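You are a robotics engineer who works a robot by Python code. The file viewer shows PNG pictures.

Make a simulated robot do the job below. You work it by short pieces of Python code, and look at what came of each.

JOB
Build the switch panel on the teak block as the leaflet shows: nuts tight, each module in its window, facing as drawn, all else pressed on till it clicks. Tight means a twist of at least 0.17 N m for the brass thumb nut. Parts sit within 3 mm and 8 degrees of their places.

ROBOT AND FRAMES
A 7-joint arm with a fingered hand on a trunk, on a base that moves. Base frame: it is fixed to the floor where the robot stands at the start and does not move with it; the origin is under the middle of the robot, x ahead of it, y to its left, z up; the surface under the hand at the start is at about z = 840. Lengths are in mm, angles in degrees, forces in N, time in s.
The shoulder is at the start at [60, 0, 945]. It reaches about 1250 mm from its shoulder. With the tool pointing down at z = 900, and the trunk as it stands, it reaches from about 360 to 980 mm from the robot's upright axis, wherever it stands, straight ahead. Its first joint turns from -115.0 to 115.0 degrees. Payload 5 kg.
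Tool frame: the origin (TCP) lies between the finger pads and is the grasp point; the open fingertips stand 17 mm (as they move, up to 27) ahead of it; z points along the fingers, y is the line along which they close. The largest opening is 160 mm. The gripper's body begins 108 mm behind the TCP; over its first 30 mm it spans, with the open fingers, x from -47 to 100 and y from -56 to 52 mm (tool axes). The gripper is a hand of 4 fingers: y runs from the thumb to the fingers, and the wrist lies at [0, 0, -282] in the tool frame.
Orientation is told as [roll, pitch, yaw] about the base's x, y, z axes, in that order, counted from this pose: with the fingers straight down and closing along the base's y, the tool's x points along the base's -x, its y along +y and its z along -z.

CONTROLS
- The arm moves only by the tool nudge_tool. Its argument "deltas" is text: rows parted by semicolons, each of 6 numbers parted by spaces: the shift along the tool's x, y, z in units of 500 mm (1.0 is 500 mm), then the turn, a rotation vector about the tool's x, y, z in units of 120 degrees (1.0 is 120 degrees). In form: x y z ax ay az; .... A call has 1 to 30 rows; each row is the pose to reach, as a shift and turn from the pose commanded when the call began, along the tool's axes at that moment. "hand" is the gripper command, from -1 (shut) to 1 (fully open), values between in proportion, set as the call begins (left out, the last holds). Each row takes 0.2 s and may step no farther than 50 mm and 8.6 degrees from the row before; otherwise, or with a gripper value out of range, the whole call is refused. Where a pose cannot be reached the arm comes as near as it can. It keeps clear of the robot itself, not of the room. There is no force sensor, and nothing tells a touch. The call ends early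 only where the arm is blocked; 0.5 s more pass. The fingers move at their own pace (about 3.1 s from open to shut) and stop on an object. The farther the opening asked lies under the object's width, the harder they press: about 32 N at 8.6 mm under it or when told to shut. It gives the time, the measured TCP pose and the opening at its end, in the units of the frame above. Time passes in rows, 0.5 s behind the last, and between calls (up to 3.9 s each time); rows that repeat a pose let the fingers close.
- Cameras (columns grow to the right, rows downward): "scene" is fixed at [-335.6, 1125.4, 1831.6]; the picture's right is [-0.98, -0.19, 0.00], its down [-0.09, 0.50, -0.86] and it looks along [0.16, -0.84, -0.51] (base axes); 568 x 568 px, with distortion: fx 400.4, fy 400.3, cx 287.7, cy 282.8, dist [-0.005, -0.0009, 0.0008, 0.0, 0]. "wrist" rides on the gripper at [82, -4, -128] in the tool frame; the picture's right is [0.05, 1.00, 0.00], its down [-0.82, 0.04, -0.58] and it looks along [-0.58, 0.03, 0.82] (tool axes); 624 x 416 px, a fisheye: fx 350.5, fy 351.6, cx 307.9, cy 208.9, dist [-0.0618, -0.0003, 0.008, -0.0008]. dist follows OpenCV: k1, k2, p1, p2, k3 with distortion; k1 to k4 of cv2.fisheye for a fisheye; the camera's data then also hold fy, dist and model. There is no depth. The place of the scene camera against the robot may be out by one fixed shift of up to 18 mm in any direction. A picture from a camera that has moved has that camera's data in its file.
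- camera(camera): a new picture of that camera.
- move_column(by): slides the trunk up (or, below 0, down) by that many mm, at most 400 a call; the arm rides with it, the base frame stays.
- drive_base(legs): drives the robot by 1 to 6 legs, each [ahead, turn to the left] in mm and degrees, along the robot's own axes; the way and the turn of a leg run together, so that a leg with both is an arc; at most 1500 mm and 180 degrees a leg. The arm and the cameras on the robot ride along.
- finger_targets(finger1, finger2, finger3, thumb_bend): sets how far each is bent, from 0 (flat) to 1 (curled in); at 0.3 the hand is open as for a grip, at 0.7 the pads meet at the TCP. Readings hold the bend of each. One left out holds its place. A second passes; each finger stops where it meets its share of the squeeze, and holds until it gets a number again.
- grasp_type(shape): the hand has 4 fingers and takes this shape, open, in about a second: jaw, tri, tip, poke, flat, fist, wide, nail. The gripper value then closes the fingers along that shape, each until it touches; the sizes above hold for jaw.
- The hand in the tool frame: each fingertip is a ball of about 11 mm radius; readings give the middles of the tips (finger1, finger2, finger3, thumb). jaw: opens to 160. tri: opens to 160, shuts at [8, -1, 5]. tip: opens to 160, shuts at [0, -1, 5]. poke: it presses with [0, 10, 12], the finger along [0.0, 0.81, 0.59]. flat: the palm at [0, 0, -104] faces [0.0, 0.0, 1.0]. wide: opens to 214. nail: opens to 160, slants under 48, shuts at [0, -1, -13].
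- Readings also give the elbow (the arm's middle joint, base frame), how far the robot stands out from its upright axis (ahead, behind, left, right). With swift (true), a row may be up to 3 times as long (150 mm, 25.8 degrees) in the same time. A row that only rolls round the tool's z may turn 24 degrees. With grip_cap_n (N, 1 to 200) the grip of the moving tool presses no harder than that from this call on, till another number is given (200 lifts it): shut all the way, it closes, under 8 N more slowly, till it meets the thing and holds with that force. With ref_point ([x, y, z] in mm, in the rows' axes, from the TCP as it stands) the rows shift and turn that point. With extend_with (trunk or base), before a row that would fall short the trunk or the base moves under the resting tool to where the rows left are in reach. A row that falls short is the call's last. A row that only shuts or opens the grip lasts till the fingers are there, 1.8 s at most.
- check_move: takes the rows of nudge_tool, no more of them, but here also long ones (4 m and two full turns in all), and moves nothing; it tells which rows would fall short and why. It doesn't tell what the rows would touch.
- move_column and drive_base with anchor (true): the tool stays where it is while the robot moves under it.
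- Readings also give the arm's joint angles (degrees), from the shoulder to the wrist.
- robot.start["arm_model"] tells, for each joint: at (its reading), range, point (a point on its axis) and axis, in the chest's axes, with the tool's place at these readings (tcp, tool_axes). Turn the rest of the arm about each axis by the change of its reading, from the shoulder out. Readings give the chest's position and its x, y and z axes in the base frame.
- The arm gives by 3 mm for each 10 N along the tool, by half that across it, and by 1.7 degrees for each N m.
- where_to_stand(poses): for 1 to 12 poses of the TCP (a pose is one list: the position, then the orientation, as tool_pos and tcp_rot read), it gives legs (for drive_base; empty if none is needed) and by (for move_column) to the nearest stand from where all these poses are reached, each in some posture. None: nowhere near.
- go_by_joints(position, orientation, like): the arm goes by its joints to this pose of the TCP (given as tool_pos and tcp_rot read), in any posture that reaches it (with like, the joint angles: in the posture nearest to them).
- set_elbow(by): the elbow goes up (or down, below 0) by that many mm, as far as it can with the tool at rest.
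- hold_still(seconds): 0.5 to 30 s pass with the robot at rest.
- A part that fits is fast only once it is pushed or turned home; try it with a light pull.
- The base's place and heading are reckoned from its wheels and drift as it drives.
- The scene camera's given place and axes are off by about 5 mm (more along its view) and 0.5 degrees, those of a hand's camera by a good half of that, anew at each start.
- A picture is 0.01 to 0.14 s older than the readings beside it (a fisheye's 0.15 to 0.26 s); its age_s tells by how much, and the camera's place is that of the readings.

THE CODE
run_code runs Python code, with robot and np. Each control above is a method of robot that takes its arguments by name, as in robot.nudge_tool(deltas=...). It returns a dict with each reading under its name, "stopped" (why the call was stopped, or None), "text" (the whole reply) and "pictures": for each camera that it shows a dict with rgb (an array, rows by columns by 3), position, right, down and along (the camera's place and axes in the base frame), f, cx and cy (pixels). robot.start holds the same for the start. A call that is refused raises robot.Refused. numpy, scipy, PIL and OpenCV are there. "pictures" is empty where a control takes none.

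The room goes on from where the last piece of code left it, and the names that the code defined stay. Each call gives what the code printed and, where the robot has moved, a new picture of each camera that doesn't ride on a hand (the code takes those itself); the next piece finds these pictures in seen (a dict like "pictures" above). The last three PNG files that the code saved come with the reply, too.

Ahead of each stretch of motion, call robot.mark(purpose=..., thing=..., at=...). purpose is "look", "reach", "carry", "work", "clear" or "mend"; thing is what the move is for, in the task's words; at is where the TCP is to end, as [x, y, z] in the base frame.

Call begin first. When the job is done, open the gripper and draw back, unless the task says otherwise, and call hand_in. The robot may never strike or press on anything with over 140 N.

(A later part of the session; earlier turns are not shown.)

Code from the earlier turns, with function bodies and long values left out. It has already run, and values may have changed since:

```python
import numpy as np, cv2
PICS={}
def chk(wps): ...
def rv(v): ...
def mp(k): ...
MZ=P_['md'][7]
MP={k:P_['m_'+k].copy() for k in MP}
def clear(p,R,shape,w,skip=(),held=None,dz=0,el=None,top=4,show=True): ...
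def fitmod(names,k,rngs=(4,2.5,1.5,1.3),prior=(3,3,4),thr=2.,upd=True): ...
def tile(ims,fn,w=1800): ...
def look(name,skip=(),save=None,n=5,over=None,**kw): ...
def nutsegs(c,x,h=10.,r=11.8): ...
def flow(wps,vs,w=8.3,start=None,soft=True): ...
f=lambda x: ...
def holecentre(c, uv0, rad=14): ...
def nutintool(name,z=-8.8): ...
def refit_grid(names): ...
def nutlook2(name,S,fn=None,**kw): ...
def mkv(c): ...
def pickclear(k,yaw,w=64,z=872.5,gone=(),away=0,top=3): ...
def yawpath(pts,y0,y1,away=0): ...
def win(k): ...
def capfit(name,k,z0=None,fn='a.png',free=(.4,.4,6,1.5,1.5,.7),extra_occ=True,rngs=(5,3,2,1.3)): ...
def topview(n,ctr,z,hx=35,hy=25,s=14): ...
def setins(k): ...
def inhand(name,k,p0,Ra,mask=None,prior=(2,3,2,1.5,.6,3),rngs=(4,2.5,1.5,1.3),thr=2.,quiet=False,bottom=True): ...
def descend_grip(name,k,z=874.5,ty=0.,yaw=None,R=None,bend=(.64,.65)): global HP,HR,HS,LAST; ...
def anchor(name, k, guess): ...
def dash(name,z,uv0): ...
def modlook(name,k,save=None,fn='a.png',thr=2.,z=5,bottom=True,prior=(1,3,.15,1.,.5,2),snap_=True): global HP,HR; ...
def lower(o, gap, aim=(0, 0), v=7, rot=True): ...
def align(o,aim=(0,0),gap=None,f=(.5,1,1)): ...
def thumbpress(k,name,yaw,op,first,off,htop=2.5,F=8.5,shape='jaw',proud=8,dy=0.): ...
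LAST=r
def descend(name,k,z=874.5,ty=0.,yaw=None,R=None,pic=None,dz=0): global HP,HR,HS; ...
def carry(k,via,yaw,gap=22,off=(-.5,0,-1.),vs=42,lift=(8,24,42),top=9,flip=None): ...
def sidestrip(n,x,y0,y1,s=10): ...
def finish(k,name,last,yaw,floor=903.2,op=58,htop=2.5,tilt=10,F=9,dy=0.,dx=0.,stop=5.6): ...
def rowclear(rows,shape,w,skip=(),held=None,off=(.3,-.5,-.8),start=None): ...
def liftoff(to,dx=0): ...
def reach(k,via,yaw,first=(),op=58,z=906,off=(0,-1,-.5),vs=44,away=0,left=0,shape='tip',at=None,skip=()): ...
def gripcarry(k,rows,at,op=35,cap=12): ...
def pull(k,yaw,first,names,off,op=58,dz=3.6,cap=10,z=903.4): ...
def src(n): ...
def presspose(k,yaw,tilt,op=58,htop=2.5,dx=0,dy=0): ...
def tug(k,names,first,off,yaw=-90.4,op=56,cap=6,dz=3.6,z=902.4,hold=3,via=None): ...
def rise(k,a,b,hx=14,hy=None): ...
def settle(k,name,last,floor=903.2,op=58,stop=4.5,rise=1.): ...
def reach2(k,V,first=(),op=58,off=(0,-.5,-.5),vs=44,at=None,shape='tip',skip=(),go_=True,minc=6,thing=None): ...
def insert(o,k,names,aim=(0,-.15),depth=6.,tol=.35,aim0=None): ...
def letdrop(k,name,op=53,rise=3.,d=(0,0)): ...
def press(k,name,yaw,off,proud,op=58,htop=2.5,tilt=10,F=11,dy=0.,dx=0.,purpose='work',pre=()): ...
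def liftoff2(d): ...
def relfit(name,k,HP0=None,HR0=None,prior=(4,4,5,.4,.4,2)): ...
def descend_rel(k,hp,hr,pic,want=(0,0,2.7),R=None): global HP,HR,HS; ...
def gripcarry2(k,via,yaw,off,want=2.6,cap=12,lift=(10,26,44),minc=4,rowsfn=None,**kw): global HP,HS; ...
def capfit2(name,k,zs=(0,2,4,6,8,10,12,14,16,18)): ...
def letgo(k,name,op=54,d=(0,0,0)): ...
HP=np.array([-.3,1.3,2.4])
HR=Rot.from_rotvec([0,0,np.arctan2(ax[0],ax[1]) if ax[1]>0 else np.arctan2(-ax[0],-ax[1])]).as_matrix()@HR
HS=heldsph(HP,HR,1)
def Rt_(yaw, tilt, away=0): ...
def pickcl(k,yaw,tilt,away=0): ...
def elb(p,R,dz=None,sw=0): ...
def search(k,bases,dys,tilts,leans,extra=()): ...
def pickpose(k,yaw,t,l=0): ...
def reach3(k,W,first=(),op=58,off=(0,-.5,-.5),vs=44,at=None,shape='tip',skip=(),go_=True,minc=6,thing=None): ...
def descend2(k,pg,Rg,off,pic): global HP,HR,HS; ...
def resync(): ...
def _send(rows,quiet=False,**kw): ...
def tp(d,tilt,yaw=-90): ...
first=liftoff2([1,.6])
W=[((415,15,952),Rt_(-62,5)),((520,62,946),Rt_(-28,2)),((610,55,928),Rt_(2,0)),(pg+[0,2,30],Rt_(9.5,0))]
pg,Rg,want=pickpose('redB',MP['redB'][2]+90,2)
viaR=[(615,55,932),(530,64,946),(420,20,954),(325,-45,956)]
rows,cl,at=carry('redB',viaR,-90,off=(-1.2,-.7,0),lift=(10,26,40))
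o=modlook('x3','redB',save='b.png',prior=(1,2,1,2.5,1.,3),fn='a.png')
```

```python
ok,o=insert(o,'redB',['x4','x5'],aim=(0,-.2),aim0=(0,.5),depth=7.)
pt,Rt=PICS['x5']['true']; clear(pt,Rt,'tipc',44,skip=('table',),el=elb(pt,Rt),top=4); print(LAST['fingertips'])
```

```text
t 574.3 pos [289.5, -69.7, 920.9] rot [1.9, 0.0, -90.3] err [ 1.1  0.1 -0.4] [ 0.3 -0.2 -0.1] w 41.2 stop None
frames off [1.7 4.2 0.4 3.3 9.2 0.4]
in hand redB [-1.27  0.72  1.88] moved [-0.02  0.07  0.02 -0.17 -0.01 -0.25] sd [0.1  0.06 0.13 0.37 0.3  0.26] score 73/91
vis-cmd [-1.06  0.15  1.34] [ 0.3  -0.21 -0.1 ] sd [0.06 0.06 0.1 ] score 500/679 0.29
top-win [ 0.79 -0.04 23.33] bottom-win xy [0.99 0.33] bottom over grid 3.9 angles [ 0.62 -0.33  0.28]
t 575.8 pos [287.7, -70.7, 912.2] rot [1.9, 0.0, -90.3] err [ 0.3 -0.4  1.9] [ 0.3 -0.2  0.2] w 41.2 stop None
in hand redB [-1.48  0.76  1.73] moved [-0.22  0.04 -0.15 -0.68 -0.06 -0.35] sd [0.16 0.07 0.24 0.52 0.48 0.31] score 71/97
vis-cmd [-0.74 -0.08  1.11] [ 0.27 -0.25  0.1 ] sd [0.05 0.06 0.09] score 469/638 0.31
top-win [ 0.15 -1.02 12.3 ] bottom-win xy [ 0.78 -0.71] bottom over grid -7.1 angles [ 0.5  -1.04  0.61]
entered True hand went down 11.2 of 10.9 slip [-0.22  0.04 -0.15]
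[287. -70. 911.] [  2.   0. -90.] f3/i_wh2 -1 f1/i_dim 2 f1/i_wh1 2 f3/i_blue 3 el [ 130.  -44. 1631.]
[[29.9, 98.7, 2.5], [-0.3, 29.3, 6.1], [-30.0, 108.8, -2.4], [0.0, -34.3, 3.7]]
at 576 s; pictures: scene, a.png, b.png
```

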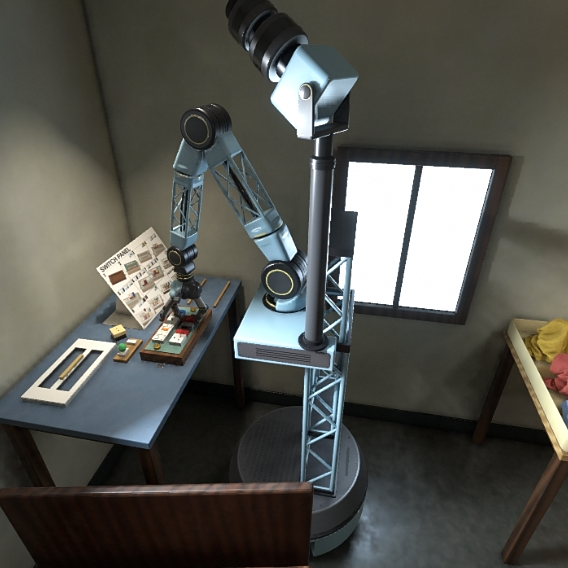

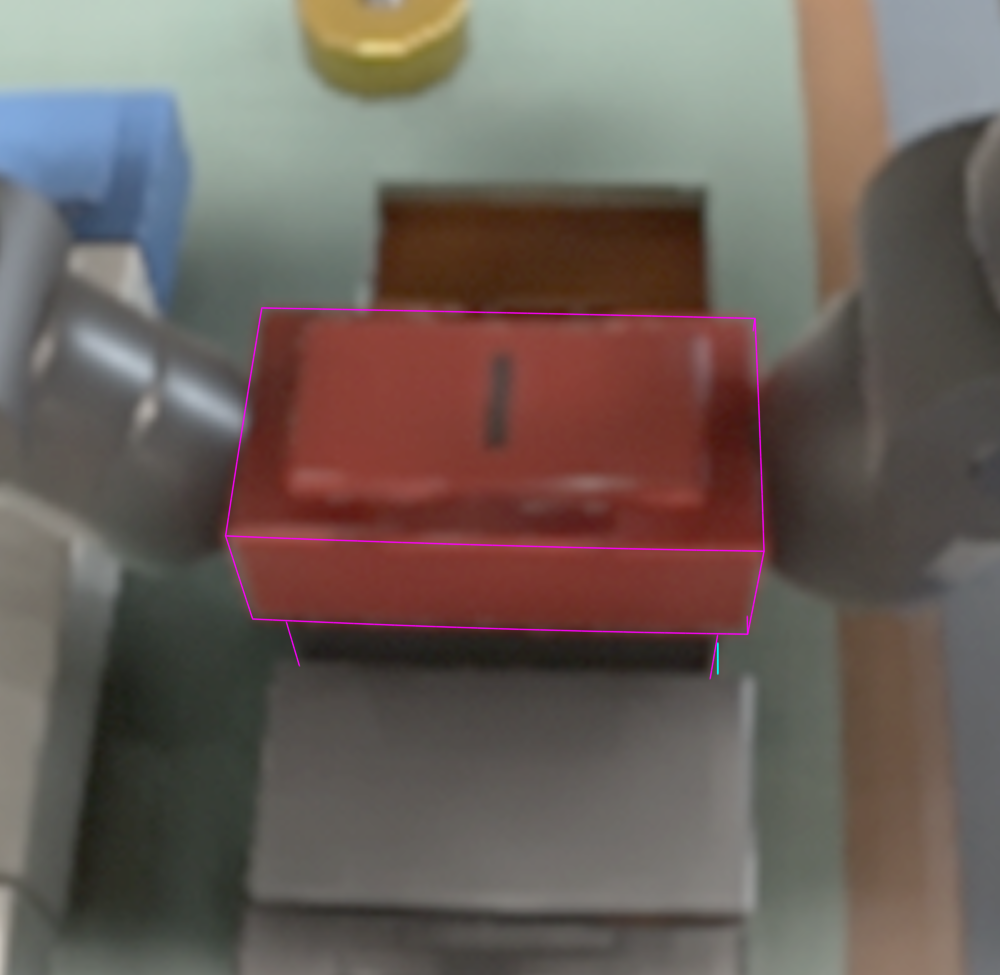

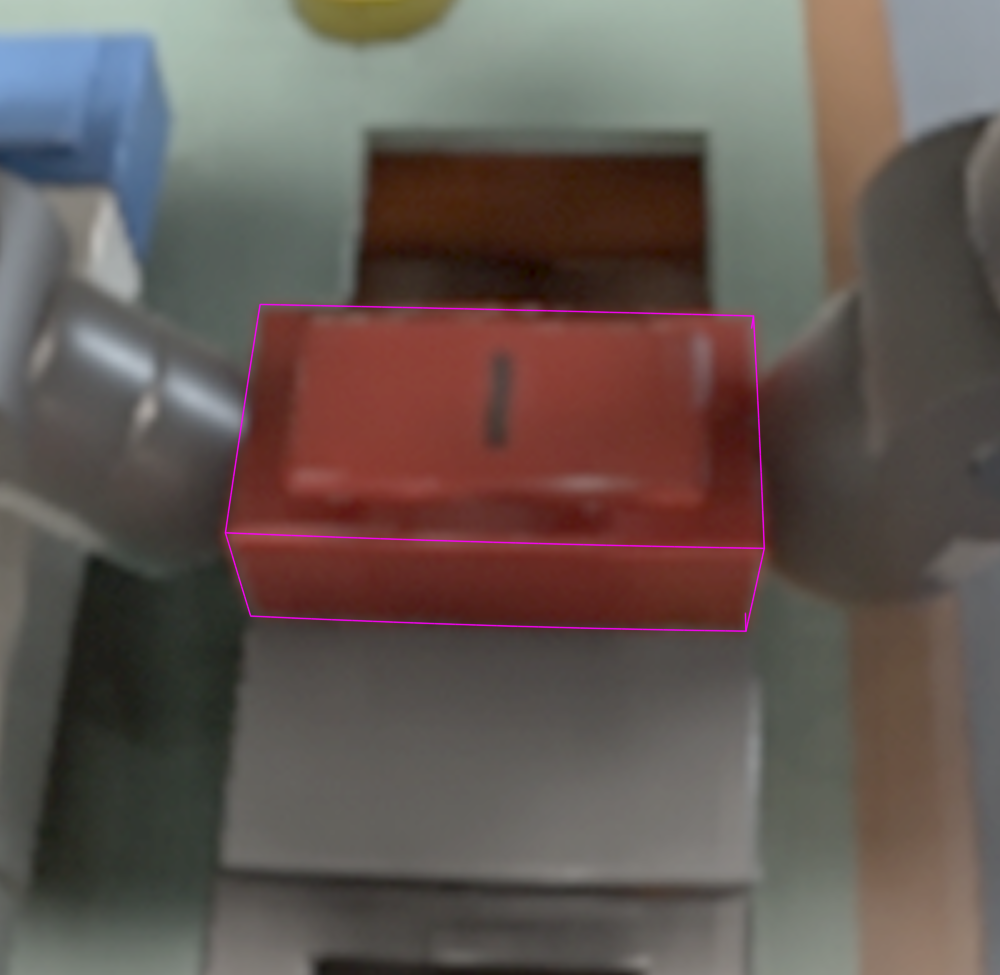

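```python
offw,x=letgo('redB','x6'); print(offw)
```

```text
t 577.5 pos [288.0, -69.9, 912.5] rot [1.9, 0.0, -90.3] err [0.6 0.4 2.2] [ 0.3 -0.2  0.2] w 53.9 stop None
frames off [1.9 0.6 2.  4.6 0.3]
vis-cmd [-1.11 -0.01  0.07] [ 0.27 -0.3   0.09] sd [0.05 0.05 0.09] score 519/711 0.31
true [286.28 -70.33 910.4 ] [  2.02   0.02 -90.38]
redB cap vs seat [ 0.09 -0.62 13.07  1.4   0.14 -0.13] sd [0.09 0.2  0.36] score 89/111
[[30.1, 121.0, -11.3], [0.0, 36.1, 5.7], [-30.4, 119.6, -10.1], [-0.4, -40.1, 4.4]]
[-1.11 -0.01  0.07]
at 578 s; pictures: scene, b.png
```

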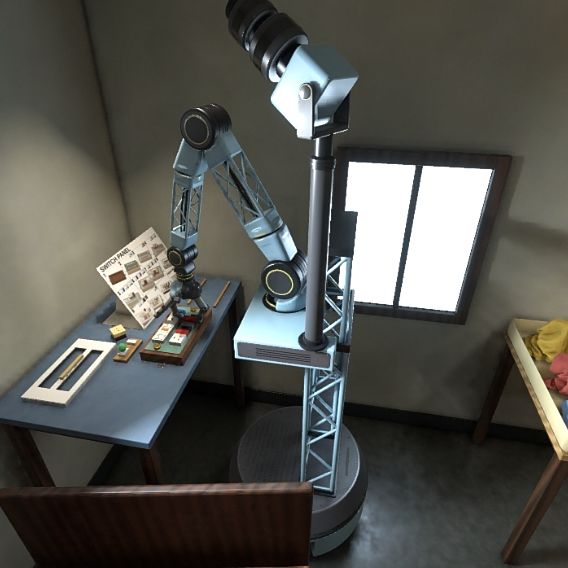

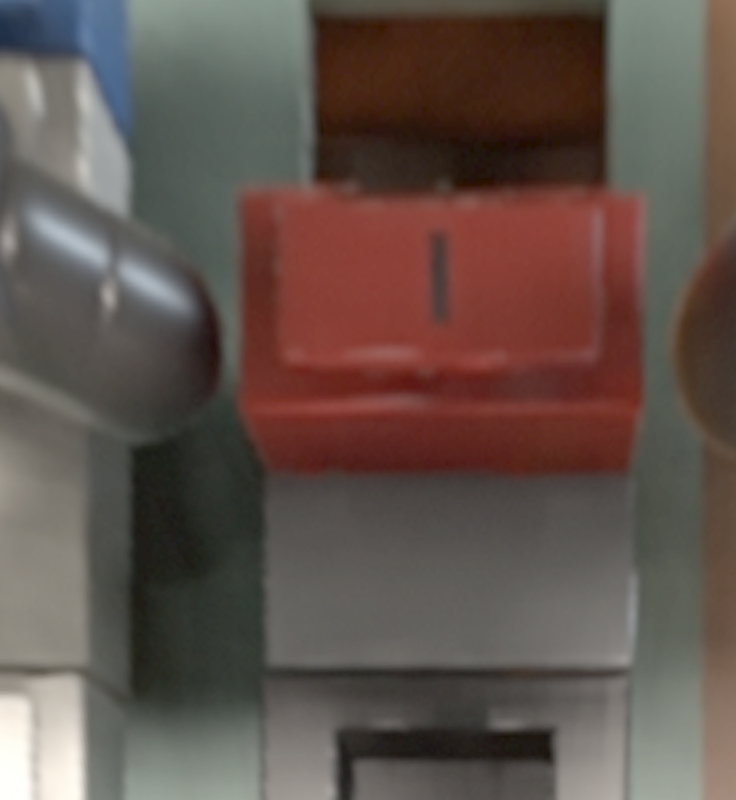

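```python
q,Rp=press('redB','x7',-90,np.array([-1.2,-.3,-.3]),13.3,op=54,tilt=10,htop=2.5,F=11.3,dy=-.2)
```

```text
[326. -71. 924.] [ 10.   0. -90.] th/i_grey 6 f2/shaft 6 f2/i_dim 14 el [ 118.  -42. 1638.]
t 580.8 pos [325.6, -70.2, 926.1] rot [8.1, 0.0, -90.1] err [-1.1  0.6 10.3] [ 0.   1.9 -0.1] w 53.8 stop None
frames off [1.2 0.3 9.5 0.6 6. ]
vis-cmd [-2.63 -0.09  9.63] [-0.03  1.71 -0.09] sd [0.05 0.06 0.08] score 633/845 0.30
true [324.1  -70.86 925.47] [  8.29  -0.03 -90.08]
force ~33 N thumb-seat [-0.58  0.86  0.86]
redB cap vs seat [-0.06  0.13 -1.04 -0.13  0.24  0.17] sd [0.1  0.26 0.53] score 57/63
at 581 s; pictures: scene, c.png
```

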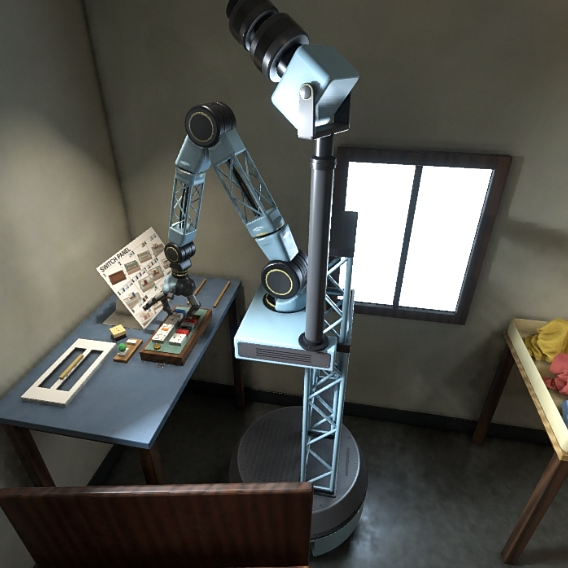

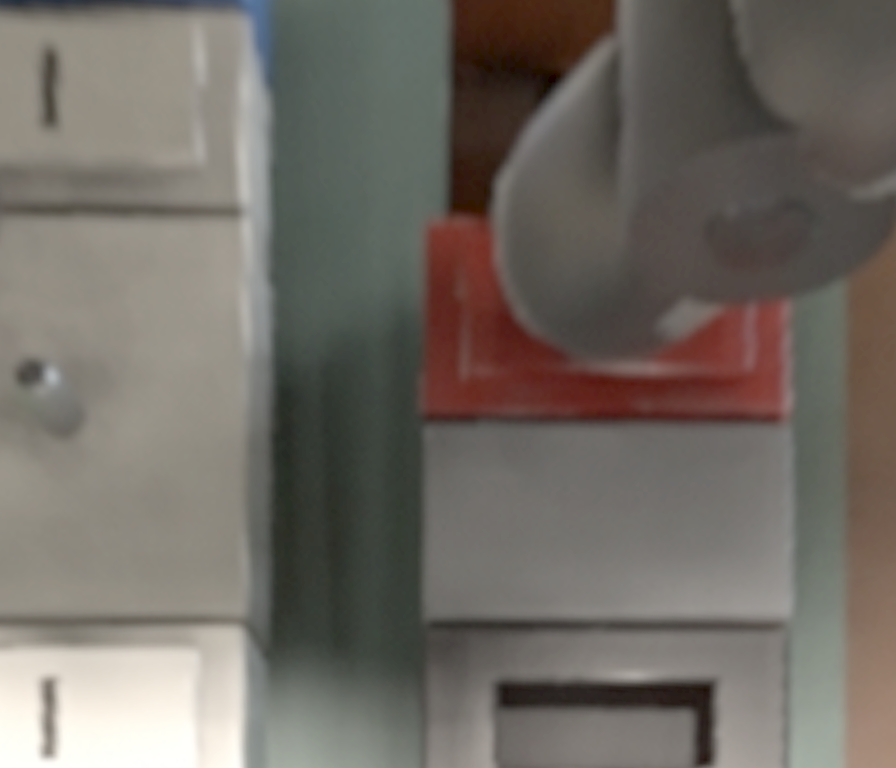

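```python
ims=[]
for n in ('v1','v2','x1','x2','d1','f2','k7','k3'):
    i=topview(n,np.r_[MP['yel'][:2],0],MZ,hx=42,hy=42,s=5).copy(); cv2.putText(i,n,(5,20),0,.7,(255,0,255),2); cv2.circle(i,(210,210),3,(255,0,0),1); ims.append(i)
tile(ims,'a.png',w=1720)
fitmod(['v1','v2','x1','x2'],'yel',upd=False)
def wd(p,R): return np.linalg.norm(p+R@[0,0,-282]-[-112,0,1195])
pm,Rmod=mp('yel'); pw,Rw=win('yel')
for yw,t,l in((-51,6,-7),(-53,5,-6),(-55,5,-6),(-55,4,-4),(-51,4,-6)):
    pg,Rg,want=pickpose('yel',yw,t,l); print(yw,t,l,pg,want)
    clear(pg,Rg,'tip',58,skip=('yel',),el=elb(pg,Rg)); clear(pg,Rg,'tipc',44,skip=('yel',),el=elb(pg,Rg)); clear(pg+[0,0,30],Rg,'tip',58,skip=('yel',),el=elb(pg,Rg))
    T=Rw@Rmod.T; R2=T@Rg; p2=pw+[0,0,14]+T@(pg-pm); clear(p2,R2,'tipc',44,skip=('yel',),el=elb(p2,R2)); print('wrist dist',wd(p2,R2),wd(p2+[0,0,35],R2))
```

```text
n,med|r| [(127, 0.2), (149, 0.31), (45, 0.14), (51, 0.13)]
yel [556.1   11.98  50.99] [0.03 0.03 0.08]
-51 6 -7 [554.93  11.83 872.94] [-0.68  1.19 -0.53]
[555.  12. 873.] [  6.  -7. -52.] th/leaf 9 th/table 12 palm/leaf 15 f2/table 20 el [ 254.   12. 1537.]
[555.  12. 873.] [  6.  -7. -52.] f1/cover 7 th/leaf 11 th/table 12 palm/leaf 15 el [ 254.   12. 1537.]
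[555.  12. 903.] [  6.  -7. -52.] th/leaf 14 palm/leaf 26 th/table 42 f2/cover 44 el [ 254.   12. 1537.]
[ 286. -108.  911.] [   6.   -7. -103.] f1/i_wh2 3 f2/i_blue 4 f2/i_wh2 6 f1/i_blue 6 el [ 130.  -44. 1631.]
wrist dist 383.23792415056494 384.29395988954514
-53 5 -6 [555.04  11.86 873.47] [-0.53  1.04 -0.05]
[555.  12. 873.] [  5.  -6. -54.] th/leaf 11 th/table 13 palm/leaf 15 f2/table 19 el [ 256.   12. 1535.]
[555.  12. 873.] [  5.  -6. -54.] f1/cover 7 th/leaf 12 th/table 13 palm/leaf 15 el [ 256.   12. 1535.]
[555.  12. 903.] [  5.  -6. -54.] th/leaf 16 palm/leaf 25 th/table 43 f3/leaf 43 el [ 256.   12. 1535.]
[ 286. -109.  911.] [   5.   -6. -105.] f1/i_wh2 3 f1/i_blue 4 f2/i_blue 5 f2/i_wh2 7 el [ 130.  -47. 1631.]
wrist dist 389.03928234783825 390.21882543170585
-55 5 -6 [555.04  11.9  873.47] [-0.53  1.04 -0.05]
[555.  12. 873.] [  5.  -6. -56.] th/leaf 13 th/table 13 palm/leaf 16 f2/table 19 el [ 256.   13. 1535.]
[555.  12. 873.] [  5.  -6. -56.] f1/cover 7 th/table 13 th/leaf 14 palm/leaf 16 el [ 256.   13. 1535.]
[555.  12. 903.] [  5.  -6. -56.] th/leaf 17 palm/leaf 25 f3/leaf 42 th/table 43 el [ 256.   13. 1535.]
[ 286. -108.  911.] [   5.   -6. -107.] f1/i_wh2 3 f1/i_blue 3 f2/i_blue 5 th/i_redB 7 el [ 131.  -46. 1631.]
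wrist dist 390.15465317445796 391.3308343400257
-55 4 -4 [555.21  11.8  874.  ] [-0.32  0.92  0.42]
[555.  12. 874.] [  4.  -4. -55.] palm/leaf 12 th/leaf 12 th/table 14 f2/table 19 el [ 259.   10. 1532.]
[555.  12. 874.] [  4.  -4. -55.] f1/cover 7 palm/leaf 12 th/leaf 13 th/table 15 el [ 259.   10. 1532.]
[555.  12. 904.] [  4.  -4. -55.] th/leaf 17 palm/leaf 21 f3/leaf 40 th/table 44 el [ 259.   10. 1532.]
[ 286. -109.  912.] [   4.   -4. -107.] f1/i_wh2 3 f1/i_blue 3 f2/i_blue 5 th/i_redB 7 el [ 129.  -53. 1631.]
wrist dist 394.16815821800117 395.4892714458634
-51 4 -6 [555.12  11.87 873.99] [-0.48  0.92  0.44]
[555.  12. 874.] [  4.  -6. -51.] th/leaf 9 palm/leaf 13 th/table 14 f2/table 19 el [ 257.   13. 1534.]
[555.  12. 874.] [  4.  -6. -51.] f1/cover 6 th/leaf 11 palm/leaf 13 th/table 15 el [ 257.   13. 1534.]
[555.  12. 904.] [  4.  -6. -51.] th/leaf 14 palm/leaf 25 f2/cover 43 th/table 44 el [ 257.   13. 1534.]
[ 286. -109.  912.] [   4.   -6. -103.] f1/i_wh2 2 f2/i_blue 4 f1/i_blue 5 f2/i_wh2 6 el [ 131.  -48. 1631.]
wrist dist 392.90891005107073 394.15691096216284
at 581 s; pictures: a.png
```

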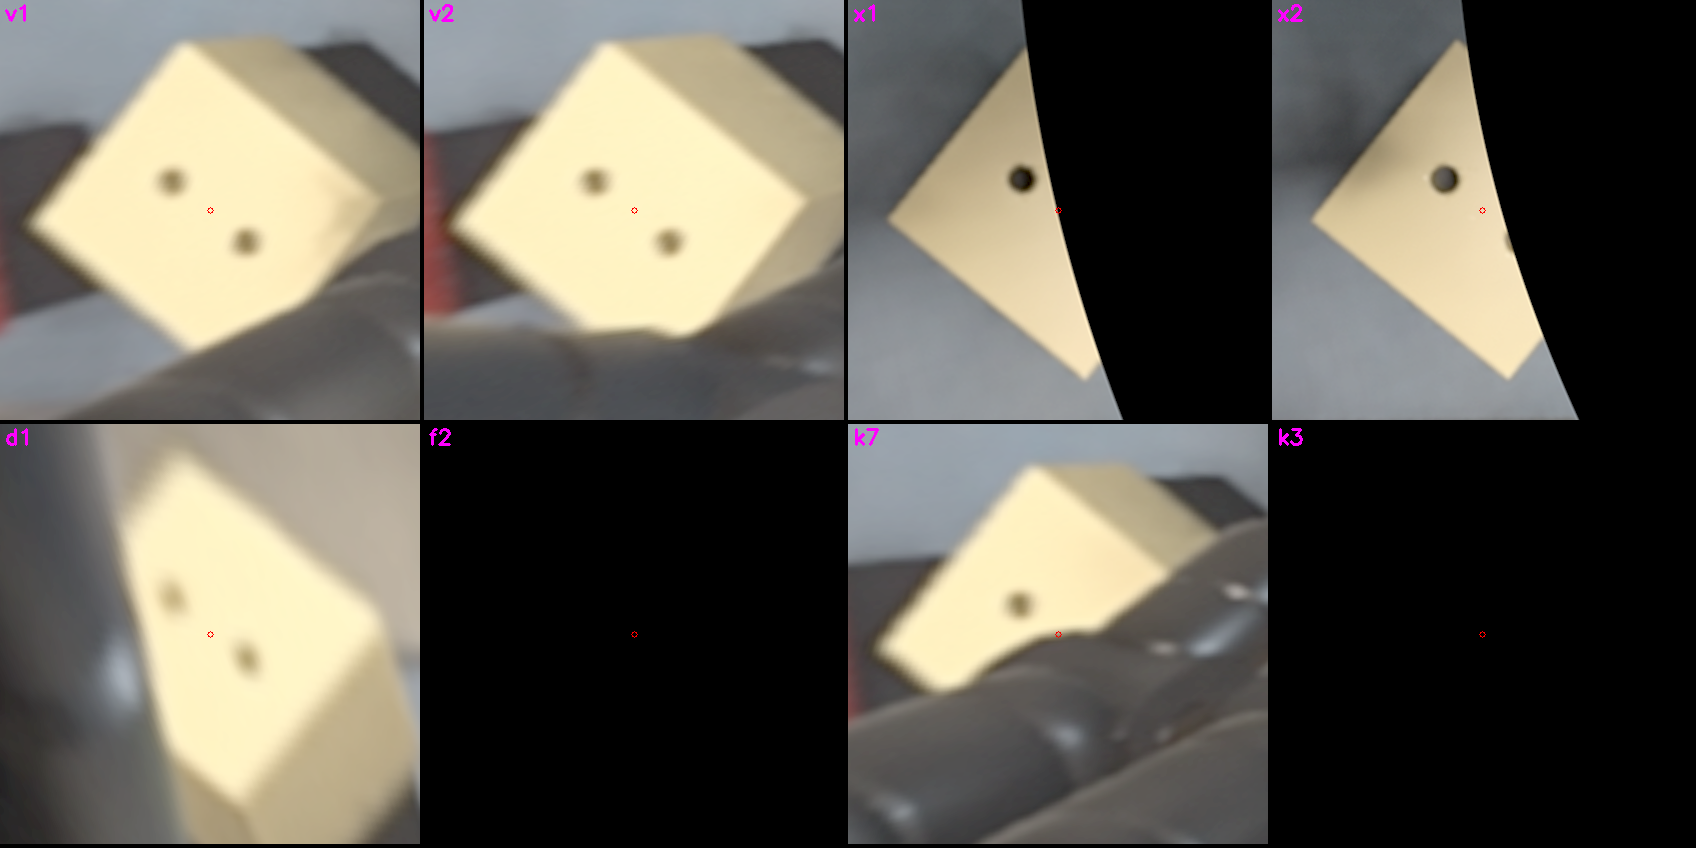

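```python
pg,Rg,want=pickpose('yel',-51,4.5,-6)
first=liftoff2([1,.8])
W=[((410,5,953),Rt_(-75,6)@rv([0,-2,0])),((505,40,944),Rt_(-58,5)@rv([0,-5,0])),((545,24,922),Rg),(pg+[0,1,31],Rg)]
rows=reach3('yel',W,first,off=(0,-1,-.5),go_=False); chk(rows)
r=reach3('yel',W,first,off=(.5,-1,-.2))
c=look('y1',skip=('yel',),save='a.png'); fitmod(['y1'],'yel')
pg,Rg,want=pickpose('yel',-51,4.5,-6)
```

```text
rows 9 least clearance 13.4 ('th', 'yel') at [555.  13. 905.]
every row is in reach
fingertips at the last pose, as now bent (base frame): [[631.0, 116.0, 927.0], [585.0, 37.0, 901.0], [666.0, 67.0, 931.0], [526.0, -10.0, 899.0]]
rows 9 least clearance 13.4 ('th', 'yel') at [555.  13. 905.]
t 583.7 pos [553.4, 13.9, 903.4] rot [4.4, -5.8, -51.8] err [-1.2  0.1 -1.5] [ 0.1  0.2 -0.3] w 57.1 stop None
frames off [0.2 8.6 3.9 5.2 0.8]
vis-cmd [-0.17 -0.29 -1.52] [ 0.2   0.18 -0.28] sd [0.14 0.08 0.1 ] score 337/404 0.22
true [554.41  13.55 903.41] [  4.5   -5.71 -51.75]
n,med|r| [(145, 0.2)]
yel [555.94  12.    50.96] [0.04 0.04 0.11]
at 584 s; pictures: scene, a.png
```

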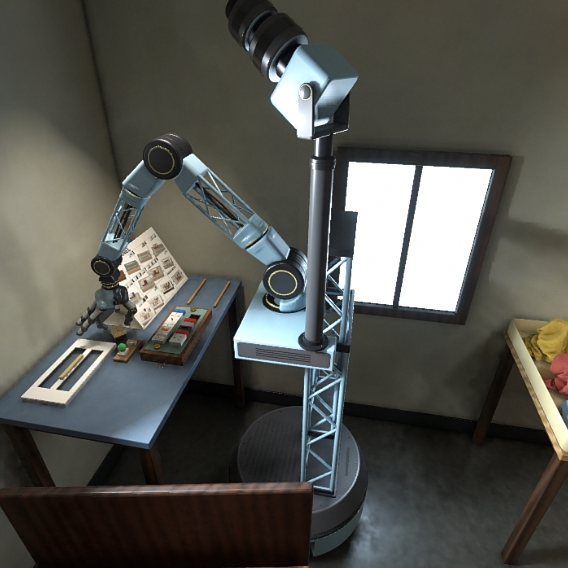

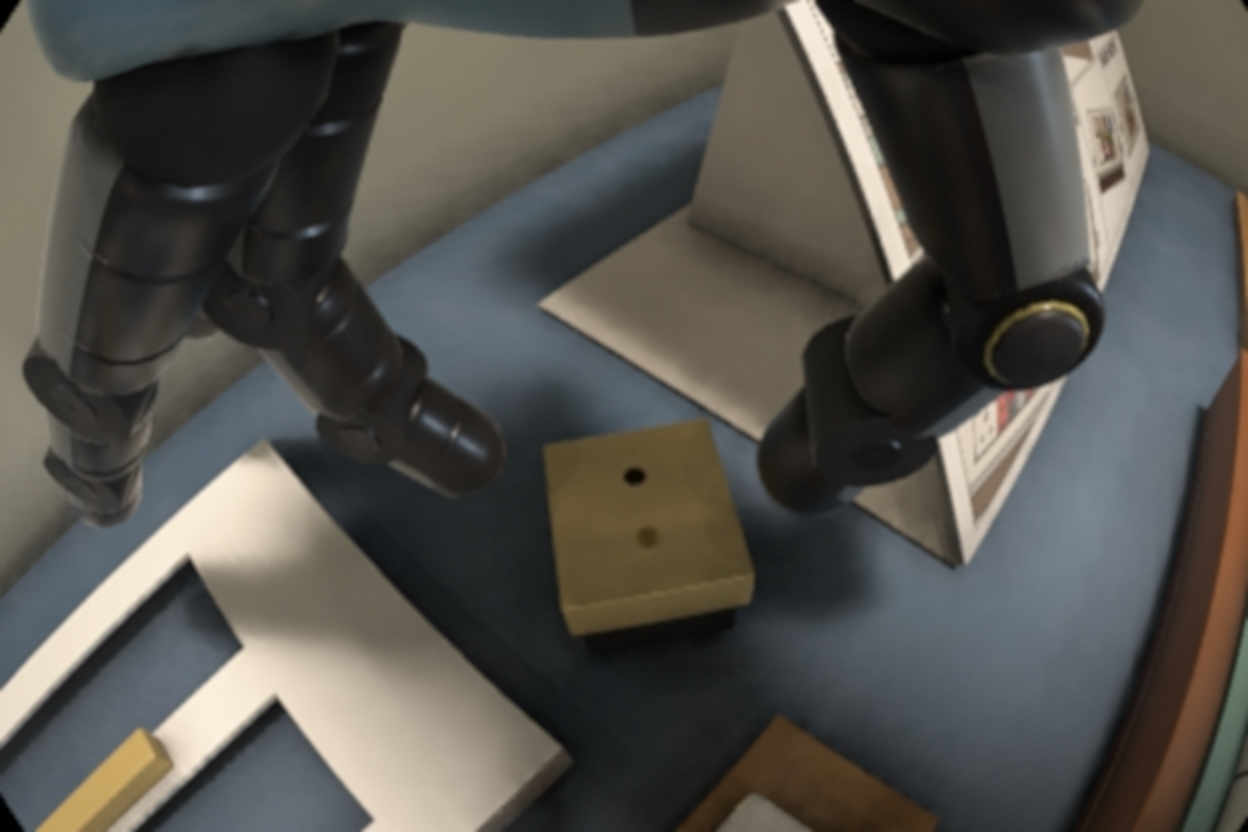

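```python
r=descend2('yel',pg,Rg,(0,-.7,-.7),'y2')
viaY=[(520,32,934),(430,10,953),(335,-65,958)]
rows,cl,at=carry('yel',viaY,-100,off=(-1.2,-.2,0),lift=(10,26,42)); print(at); chk(rows)
for p_,R_ in rows: clear(p_+[0,-.7,-.7],R_,'tipc',44,skip=('table','yel'),held=HS,el=elb(p_,R_),top=2)
```

```text
t 584.8 pos [554.4, 12.9, 873.9] rot [4.4, -5.8, -51.9] err [-0.4  0.4 -0.5] [ 0.1  0.2 -0.4] w 57.1 stop None
frames off [1.5 7.5 7.3 0.8 0.3]
vis-cmd [-0.05 -0.66  1.8 ] [ 0.15  0.13 -0.49] sd [0.1  0.08 0.13] score 219/268 0.22
true [554.79  11.82 876.23] [  4.52  -5.78 -51.96]
n,med|r| [(141, 0.38)]
yel [555.93  11.98  51.05] [0.04 0.04 0.11]
in tool before closing [-0.31  0.79  2.67]
[555.  12. 876.] [  5.  -6. -52.] th/leaf 10 palm/leaf 14 th/table 16 f2/table 22 el [ 255.   12. 1536.]
[555.  12. 876.] [  5.  -6. -52.] f1/cover 9 th/leaf 12 palm/leaf 14 th/table 17 el [ 255.   12. 1536.]
rows 12 least clearance 6.1 ('held', 'i_redB') at [ 288. -109.  941.]
[287, -108, 905]
every row is in reach
fingertips at the last pose, as now bent (base frame): [[415.0, -105.0, 963.0], [326.0, -118.0, 937.0], [398.0, -163.0, 967.0], [247.0, -99.0, 934.0]]
[555.  12. 884.] [  5.  -6. -51.] th/leaf 12 f1/cover 16 el [ 250.   12. 1541.]
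[555.  12. 900.] [  5.  -6. -51.] th/leaf 15 palm/leaf 24 el [ 241.   12. 1550.]
[555.  12. 916.] [  5.  -6. -51.] th/leaf 18 palm/leaf 28 el [ 232.   12. 1559.]
[539.  21. 924.] [  5.  -6. -55.] th/leaf 32 held/leaf 38 el [ 220.   17. 1570.]
[504.  27. 937.] [  5.  -6. -61.] held/fuse 34 held/leaf 42 el [ 196.   23. 1589.]
[466.  18. 945.] [  5.  -6. -67.] held/fuse 41 held/block 46 el [ 173.   19. 1607.]
[429.   8. 952.] [  5.  -6. -74.] held/i_org 29 held/i_wh4 29 el [ 149.   16. 1622.]
[397. -17. 954.] [  5.  -6. -80.] held/i_org 17 held/i_wh1 17 el [ 133.    4. 1632.]
[366. -41. 956.] [  5.  -6. -87.] held/shaft 10 held/i_wh1 18 el [ 117.   -7. 1641.]
[334. -66. 957.] [  5.  -6. -93.] held/shaft 12 held/i_wh2 20 el [ 101.  -18. 1648.]
[305. -93. 953.] [   5.   -6. -100.] held/i_redB 15 held/i_blue 17 el [  92.  -31. 1651.]
[ 287. -109.  946.] [   5.   -6. -103.] held/i_redB 11 held/nutR 24 el [  91.  -40. 1651.]
[ 287. -109.  942.] [   5.   -6. -103.] held/i_redB 7 held/nutR 21 el [  96.  -41. 1649.]
[ 287. -109.  941.] [   5.   -6. -103.] held/i_redB 6 held/nutR 20 el [  98.  -41. 1648.]
at 585 s; pictures: scene
```

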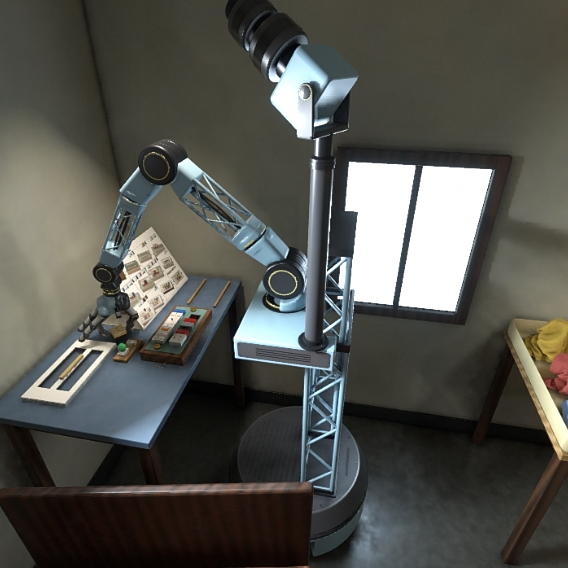

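```python
a_,b_,_=relfit('y2','yel',HP,HR,prior=(2,2,3,.4,.4,1.5))
viaY=[(520,32,934),(430,10,954),(335,-65,960)]
HP[2]=(HP[2]+a_[2])/2
r=gripcarry2('yel',viaY,-100,off=(-1.2,-.2,0),want=.5,lift=(10,26,42))
o=modlook('y3','yel',save='b.png',prior=(1.5,2,1.2,2.5,1.5,5),fn='a.png')
```

```text
in hand yel [0.02 0.79 1.44] moved [ 0.33 -0.   -1.23 -0.05  0.06  0.02] sd [0.08 0.04 0.15 0.2  0.21 0.11] score 139/163
rows 12 least clearance 6.1 ('held', 'i_redB') at [ 287. -108.  938.]
t 589.1 pos [288.1, -107.2, 939.4] rot [4.5, -5.7, -103.5] err [0.9 0.7 0.3] [ 0.1  0.  -0.1] w 43.7 stop None
[[30.6, 95.0, 5.2], [0.1, 31.2, 6.0], [-30.2, 97.5, 3.3], [0.6, -34.4, 3.8]] [-5.2, 21.4, -17.7, 142.6, 2.3, 12.5, -0.3]
frames off [ 1.4  7.6  4.6  5.7  1.4 11.8]
in hand yel [-0.6   1.2  -1.25] moved [ 0.22 -0.1  -1.75 -0.02  0.17  1.8 ] sd [0.08 0.04 0.14 0.23 0.21 0.11] score 153/179
vis-cmd [-0.71  0.76  0.86] [-0.01 -0.17 -0.04] sd [0.1  0.1  0.14] score 284/385 0.32
top-win [ 0.34  1.39 43.95] bottom-win xy [0.6  1.54] bottom over grid 24.6 angles [ 0.25 -0.43 -1.81]
at 589 s; pictures: scene, b.png, a.png
```

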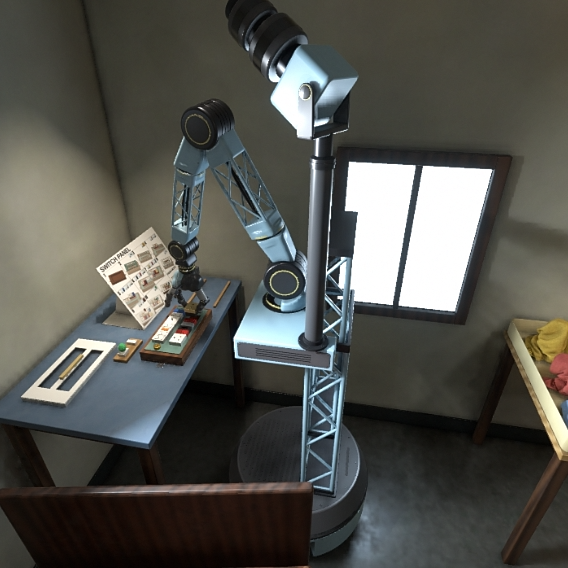

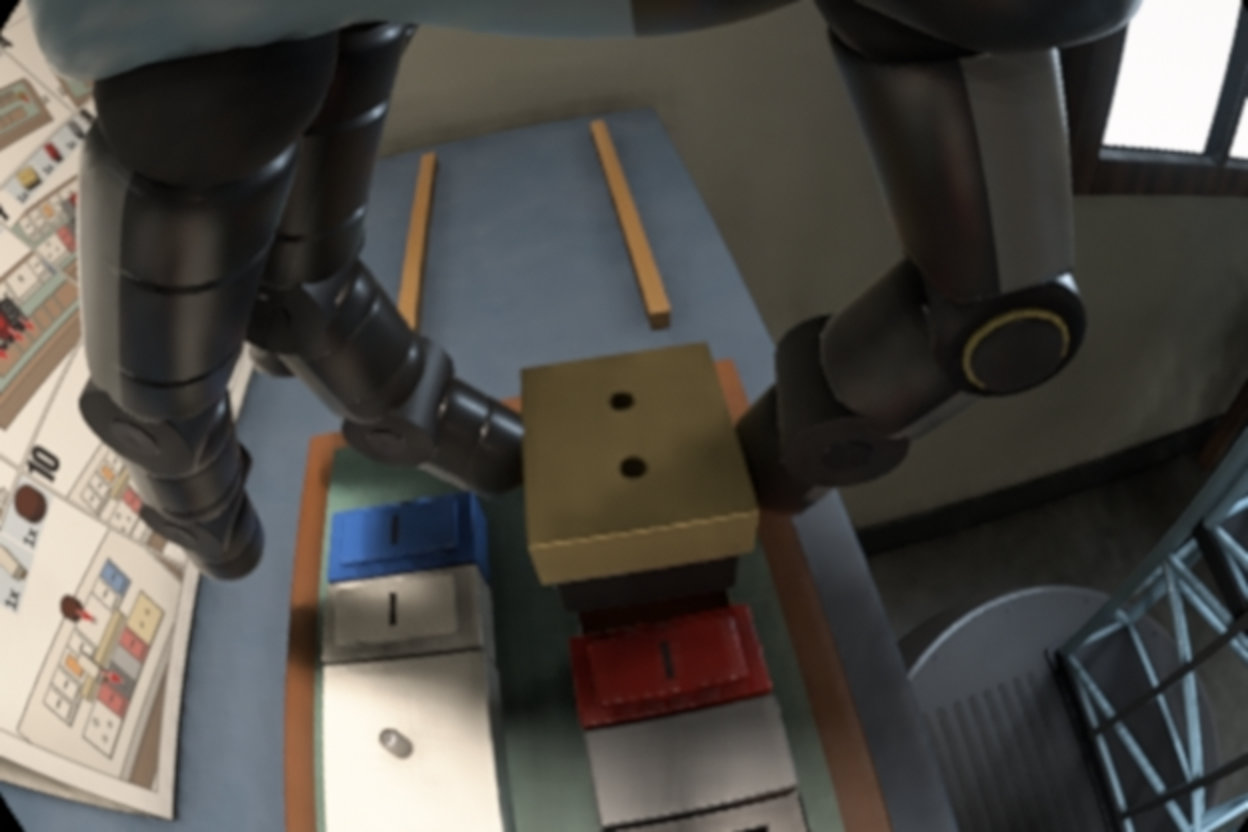

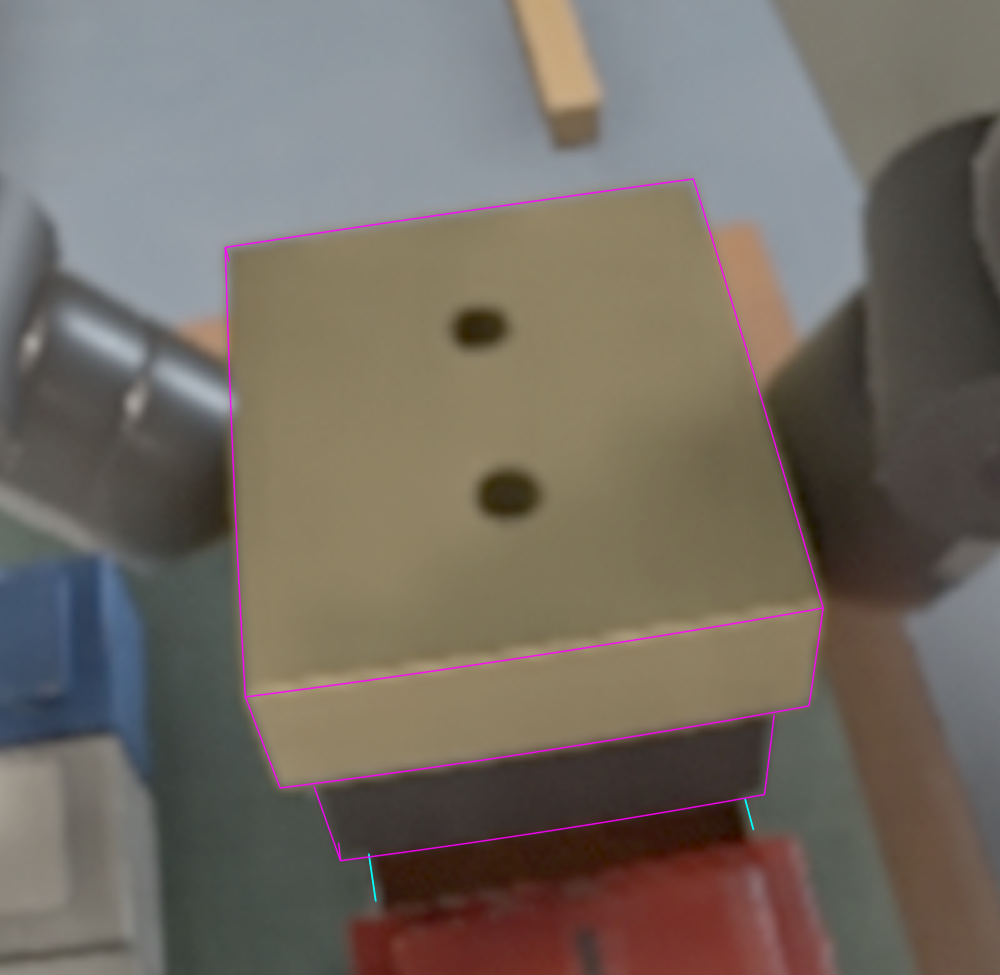

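```python
ok,o=insert(o,'yel',['y4','y5'],aim=(0,-.2),aim0=(0,.2),depth=5.5)
pt,Rt=PICS['y5']['true']; clear(pt,Rt,'tipc',44,skip=('table',),el=elb(pt,Rt),top=4); print(LAST['fingertips'])
```

```text
t 590.6 pos [286.6, -110.0, 916.9] rot [4.1, -5.8, -101.5] err [-0.1 -0.8 -0.5] [0.2 0.1 0. ] w 43.7 stop None
frames off [1.9 0.6 3.1 2.5 0.8 0.9]
in hand yel [-0.6   1.21 -1.28] moved [-0.01  0.01 -0.04 -0.09  0.57  0.1 ] sd [0.07 0.04 0.11 0.28 0.2  0.11] score 119/139
vis-cmd [-0.42  0.77 -0.06] [-0.05 -0.01  0.04] sd [0.07 0.07 0.1 ] score 275/364 0.29
top-win [ 0.23  0.13 21.29] bottom-win xy [0.33 0.51] bottom over grid 1.9 angles [ 0.62 -0.17  0.03]
t 592.1 pos [286.7, -110.4, 910.1] rot [4.1, -5.8, -101.5] err [ 0.3 -0.5  0.1] [0.2 0.1 0. ] w 43.9 stop None
frames off [ 1.3  0.8  0.7  1.   3.3 13. ]
in hand yel [-0.8   1.16 -1.58] moved [-0.2  -0.05 -0.3  -0.24  1.77  0.22] sd [0.09 0.04 0.16 0.32 0.23 0.11] score 123/140
vis-cmd [-1.08  0.41  0.24] [-0.03  0.    0.07] sd [0.07 0.07 0.1 ] score 286/384 0.32
top-win [-0.86 -1.09 14.49] bottom-win xy [-0.4   0.33] bottom over grid -4.9 angles [ 2.33 -0.76 -0.02]
entered True hand went down 7.1 of 7.4 slip [-0.2  -0.05 -0.3 ]
[ 285. -110.  910.] [   4.   -6. -101.] f1/i_wh2 0 f2/i_blue 4 f1/i_blue 5 f2/i_wh2 6 el [ 131.  -49. 1630.]
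[[30.6, 95.0, 5.2], [0.1, 31.2, 6.0], [-30.2, 97.5, 3.3], [0.6, -34.4, 3.8]]
at 592 s; pictures: scene, a.png, b.png
```

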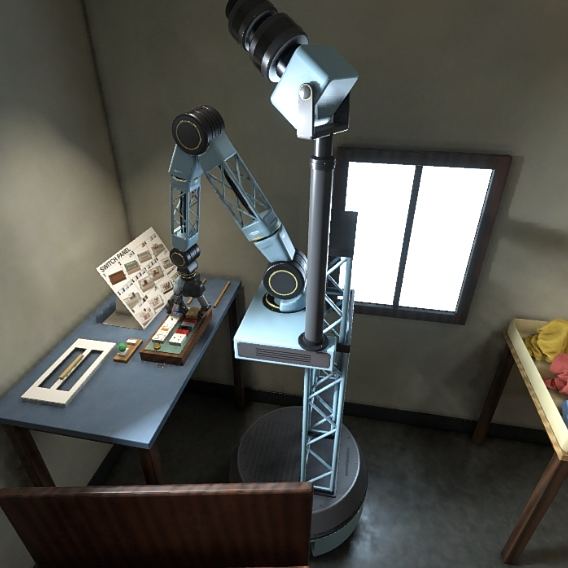

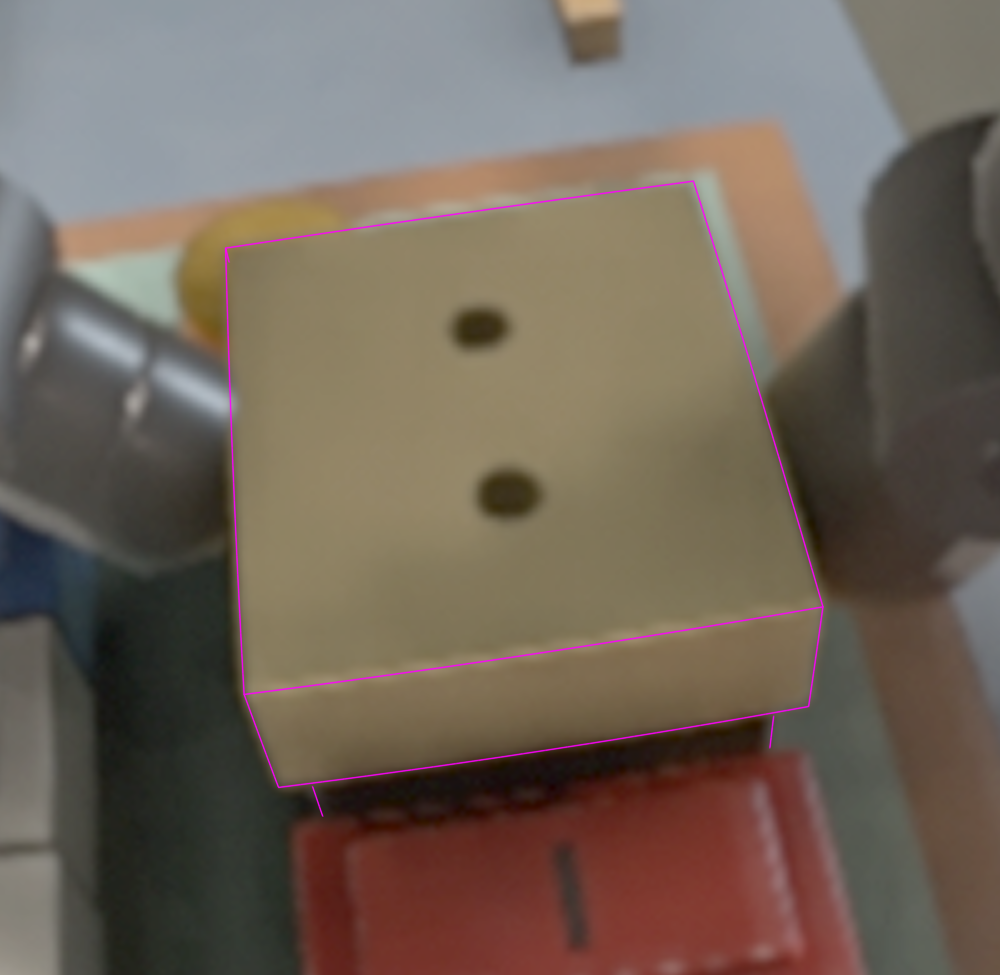

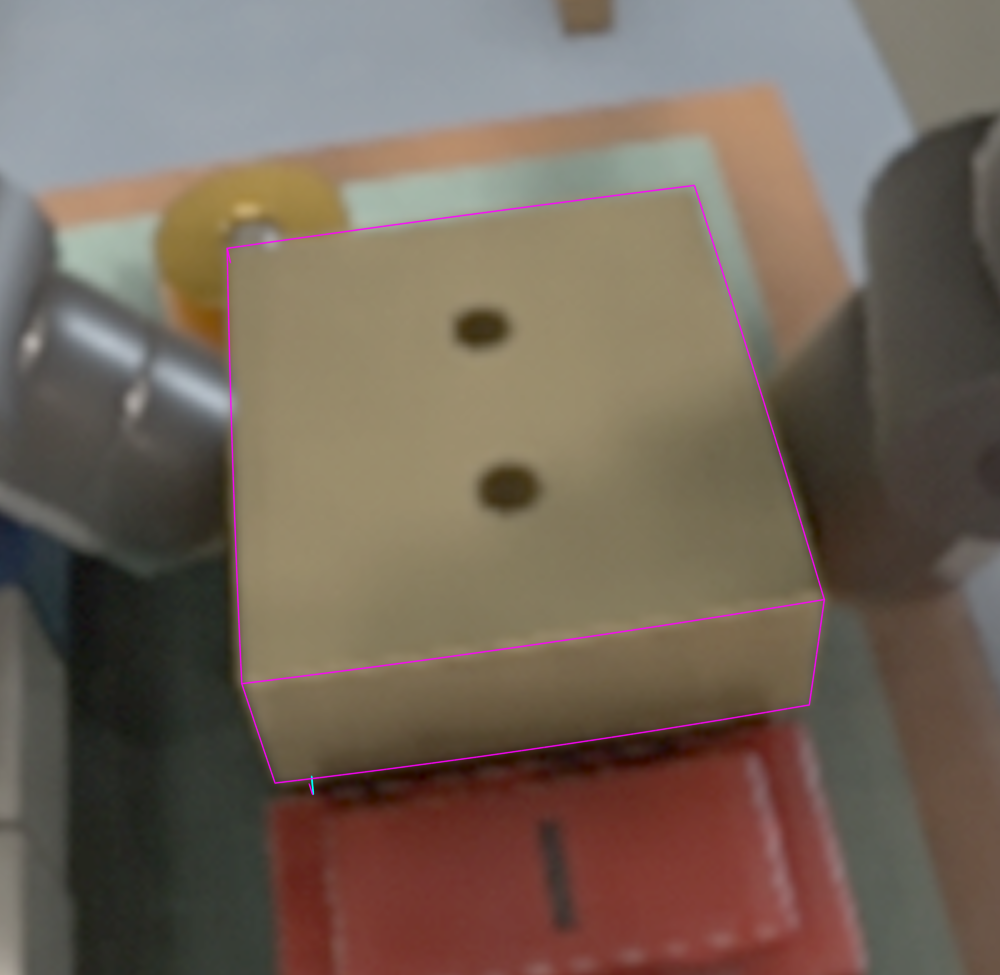

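```python
offw,x=letgo('yel','y6',op=55,d=(.4,.5,-1.)); print(offw)
```

```text
t 592.7 pos [288.1, -110.0, 908.8] rot [4.1, -5.8, -101.5] err [ 1.3 -0.6 -0.2] [0.2 0.1 0. ] w 43.9 stop None
t 594.1 pos [287.9, -110.0, 908.8] rot [4.1, -5.8, -101.5] err [ 1.1 -0.6 -0.2] [0.2 0.1 0. ] w 53.9 stop None
vis-cmd [-0.58 -0.38 -0.79] [ 0.12 -0.12  0.04] sd [0.06 0.07 0.09] score 319/451 0.36
true [ 286.22 -109.82  908.17] [   4.35   -5.82 -101.52]
yel cap vs seat [ 0.25 -0.02  2.03  0.46 -0.46  0.13] sd [0.07 0.2  0.27] score 111/119
[[29.5, 112.4, -5.1], [0.0, 35.3, 5.5], [-29.9, 114.1, -5.8], [0.4, -40.0, 4.2]]
[-0.58 -0.38 -0.79]
at 594 s; pictures: scene, b.png
```

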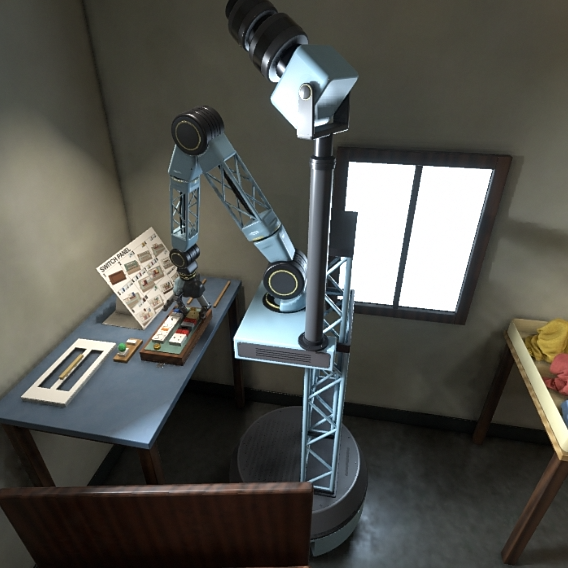

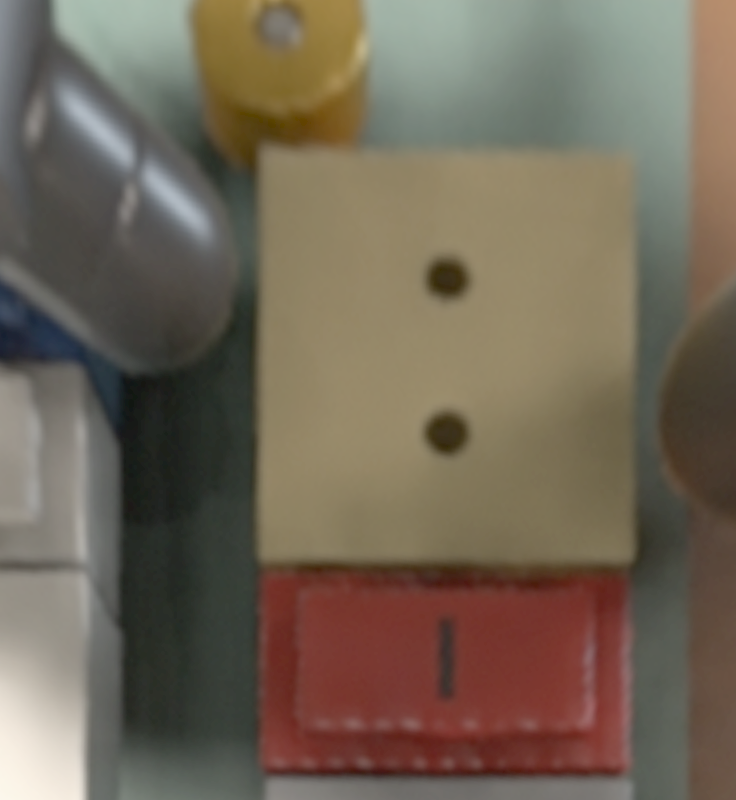

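```python
q,Rp=press('yel','y7',-95,np.array([-1.2,-.1,-.4]),3.,op=55,tilt=10,htop=0,F=11.5)
```

```text
[ 326. -113.  921.] [ 10.   0. -95.] f2/i_blue 9 f2/i_wh2 10 th/i_redB 15 el [ 119.  -64. 1635.]
t 596.8 pos [325.6, -111.6, 924.3] rot [8.2, 0.0, -95.2] err [-1.2  0.9 11. ] [ 0.2  1.8 -0.2] w 54.8 stop None
frames off [0.5 1.3 3.5 5.4 0.3]
vis-cmd [-3.88 -0.43  9.33] [ 0.3   1.23 -0.11] sd [0.08 0.06 0.08] score 388/527 0.31
true [ 322.96 -112.97  922.65] [  8.75   0.19 -95.11]
force ~32 N thumb-seat [-1.3  -0.95  0.13]
yel cap vs seat [-0.26 -0.32  1.03  1.2  -0.88  0.02] sd [0.07 0.19 0.37] score 97/107
at 597 s; pictures: scene, c.png
```

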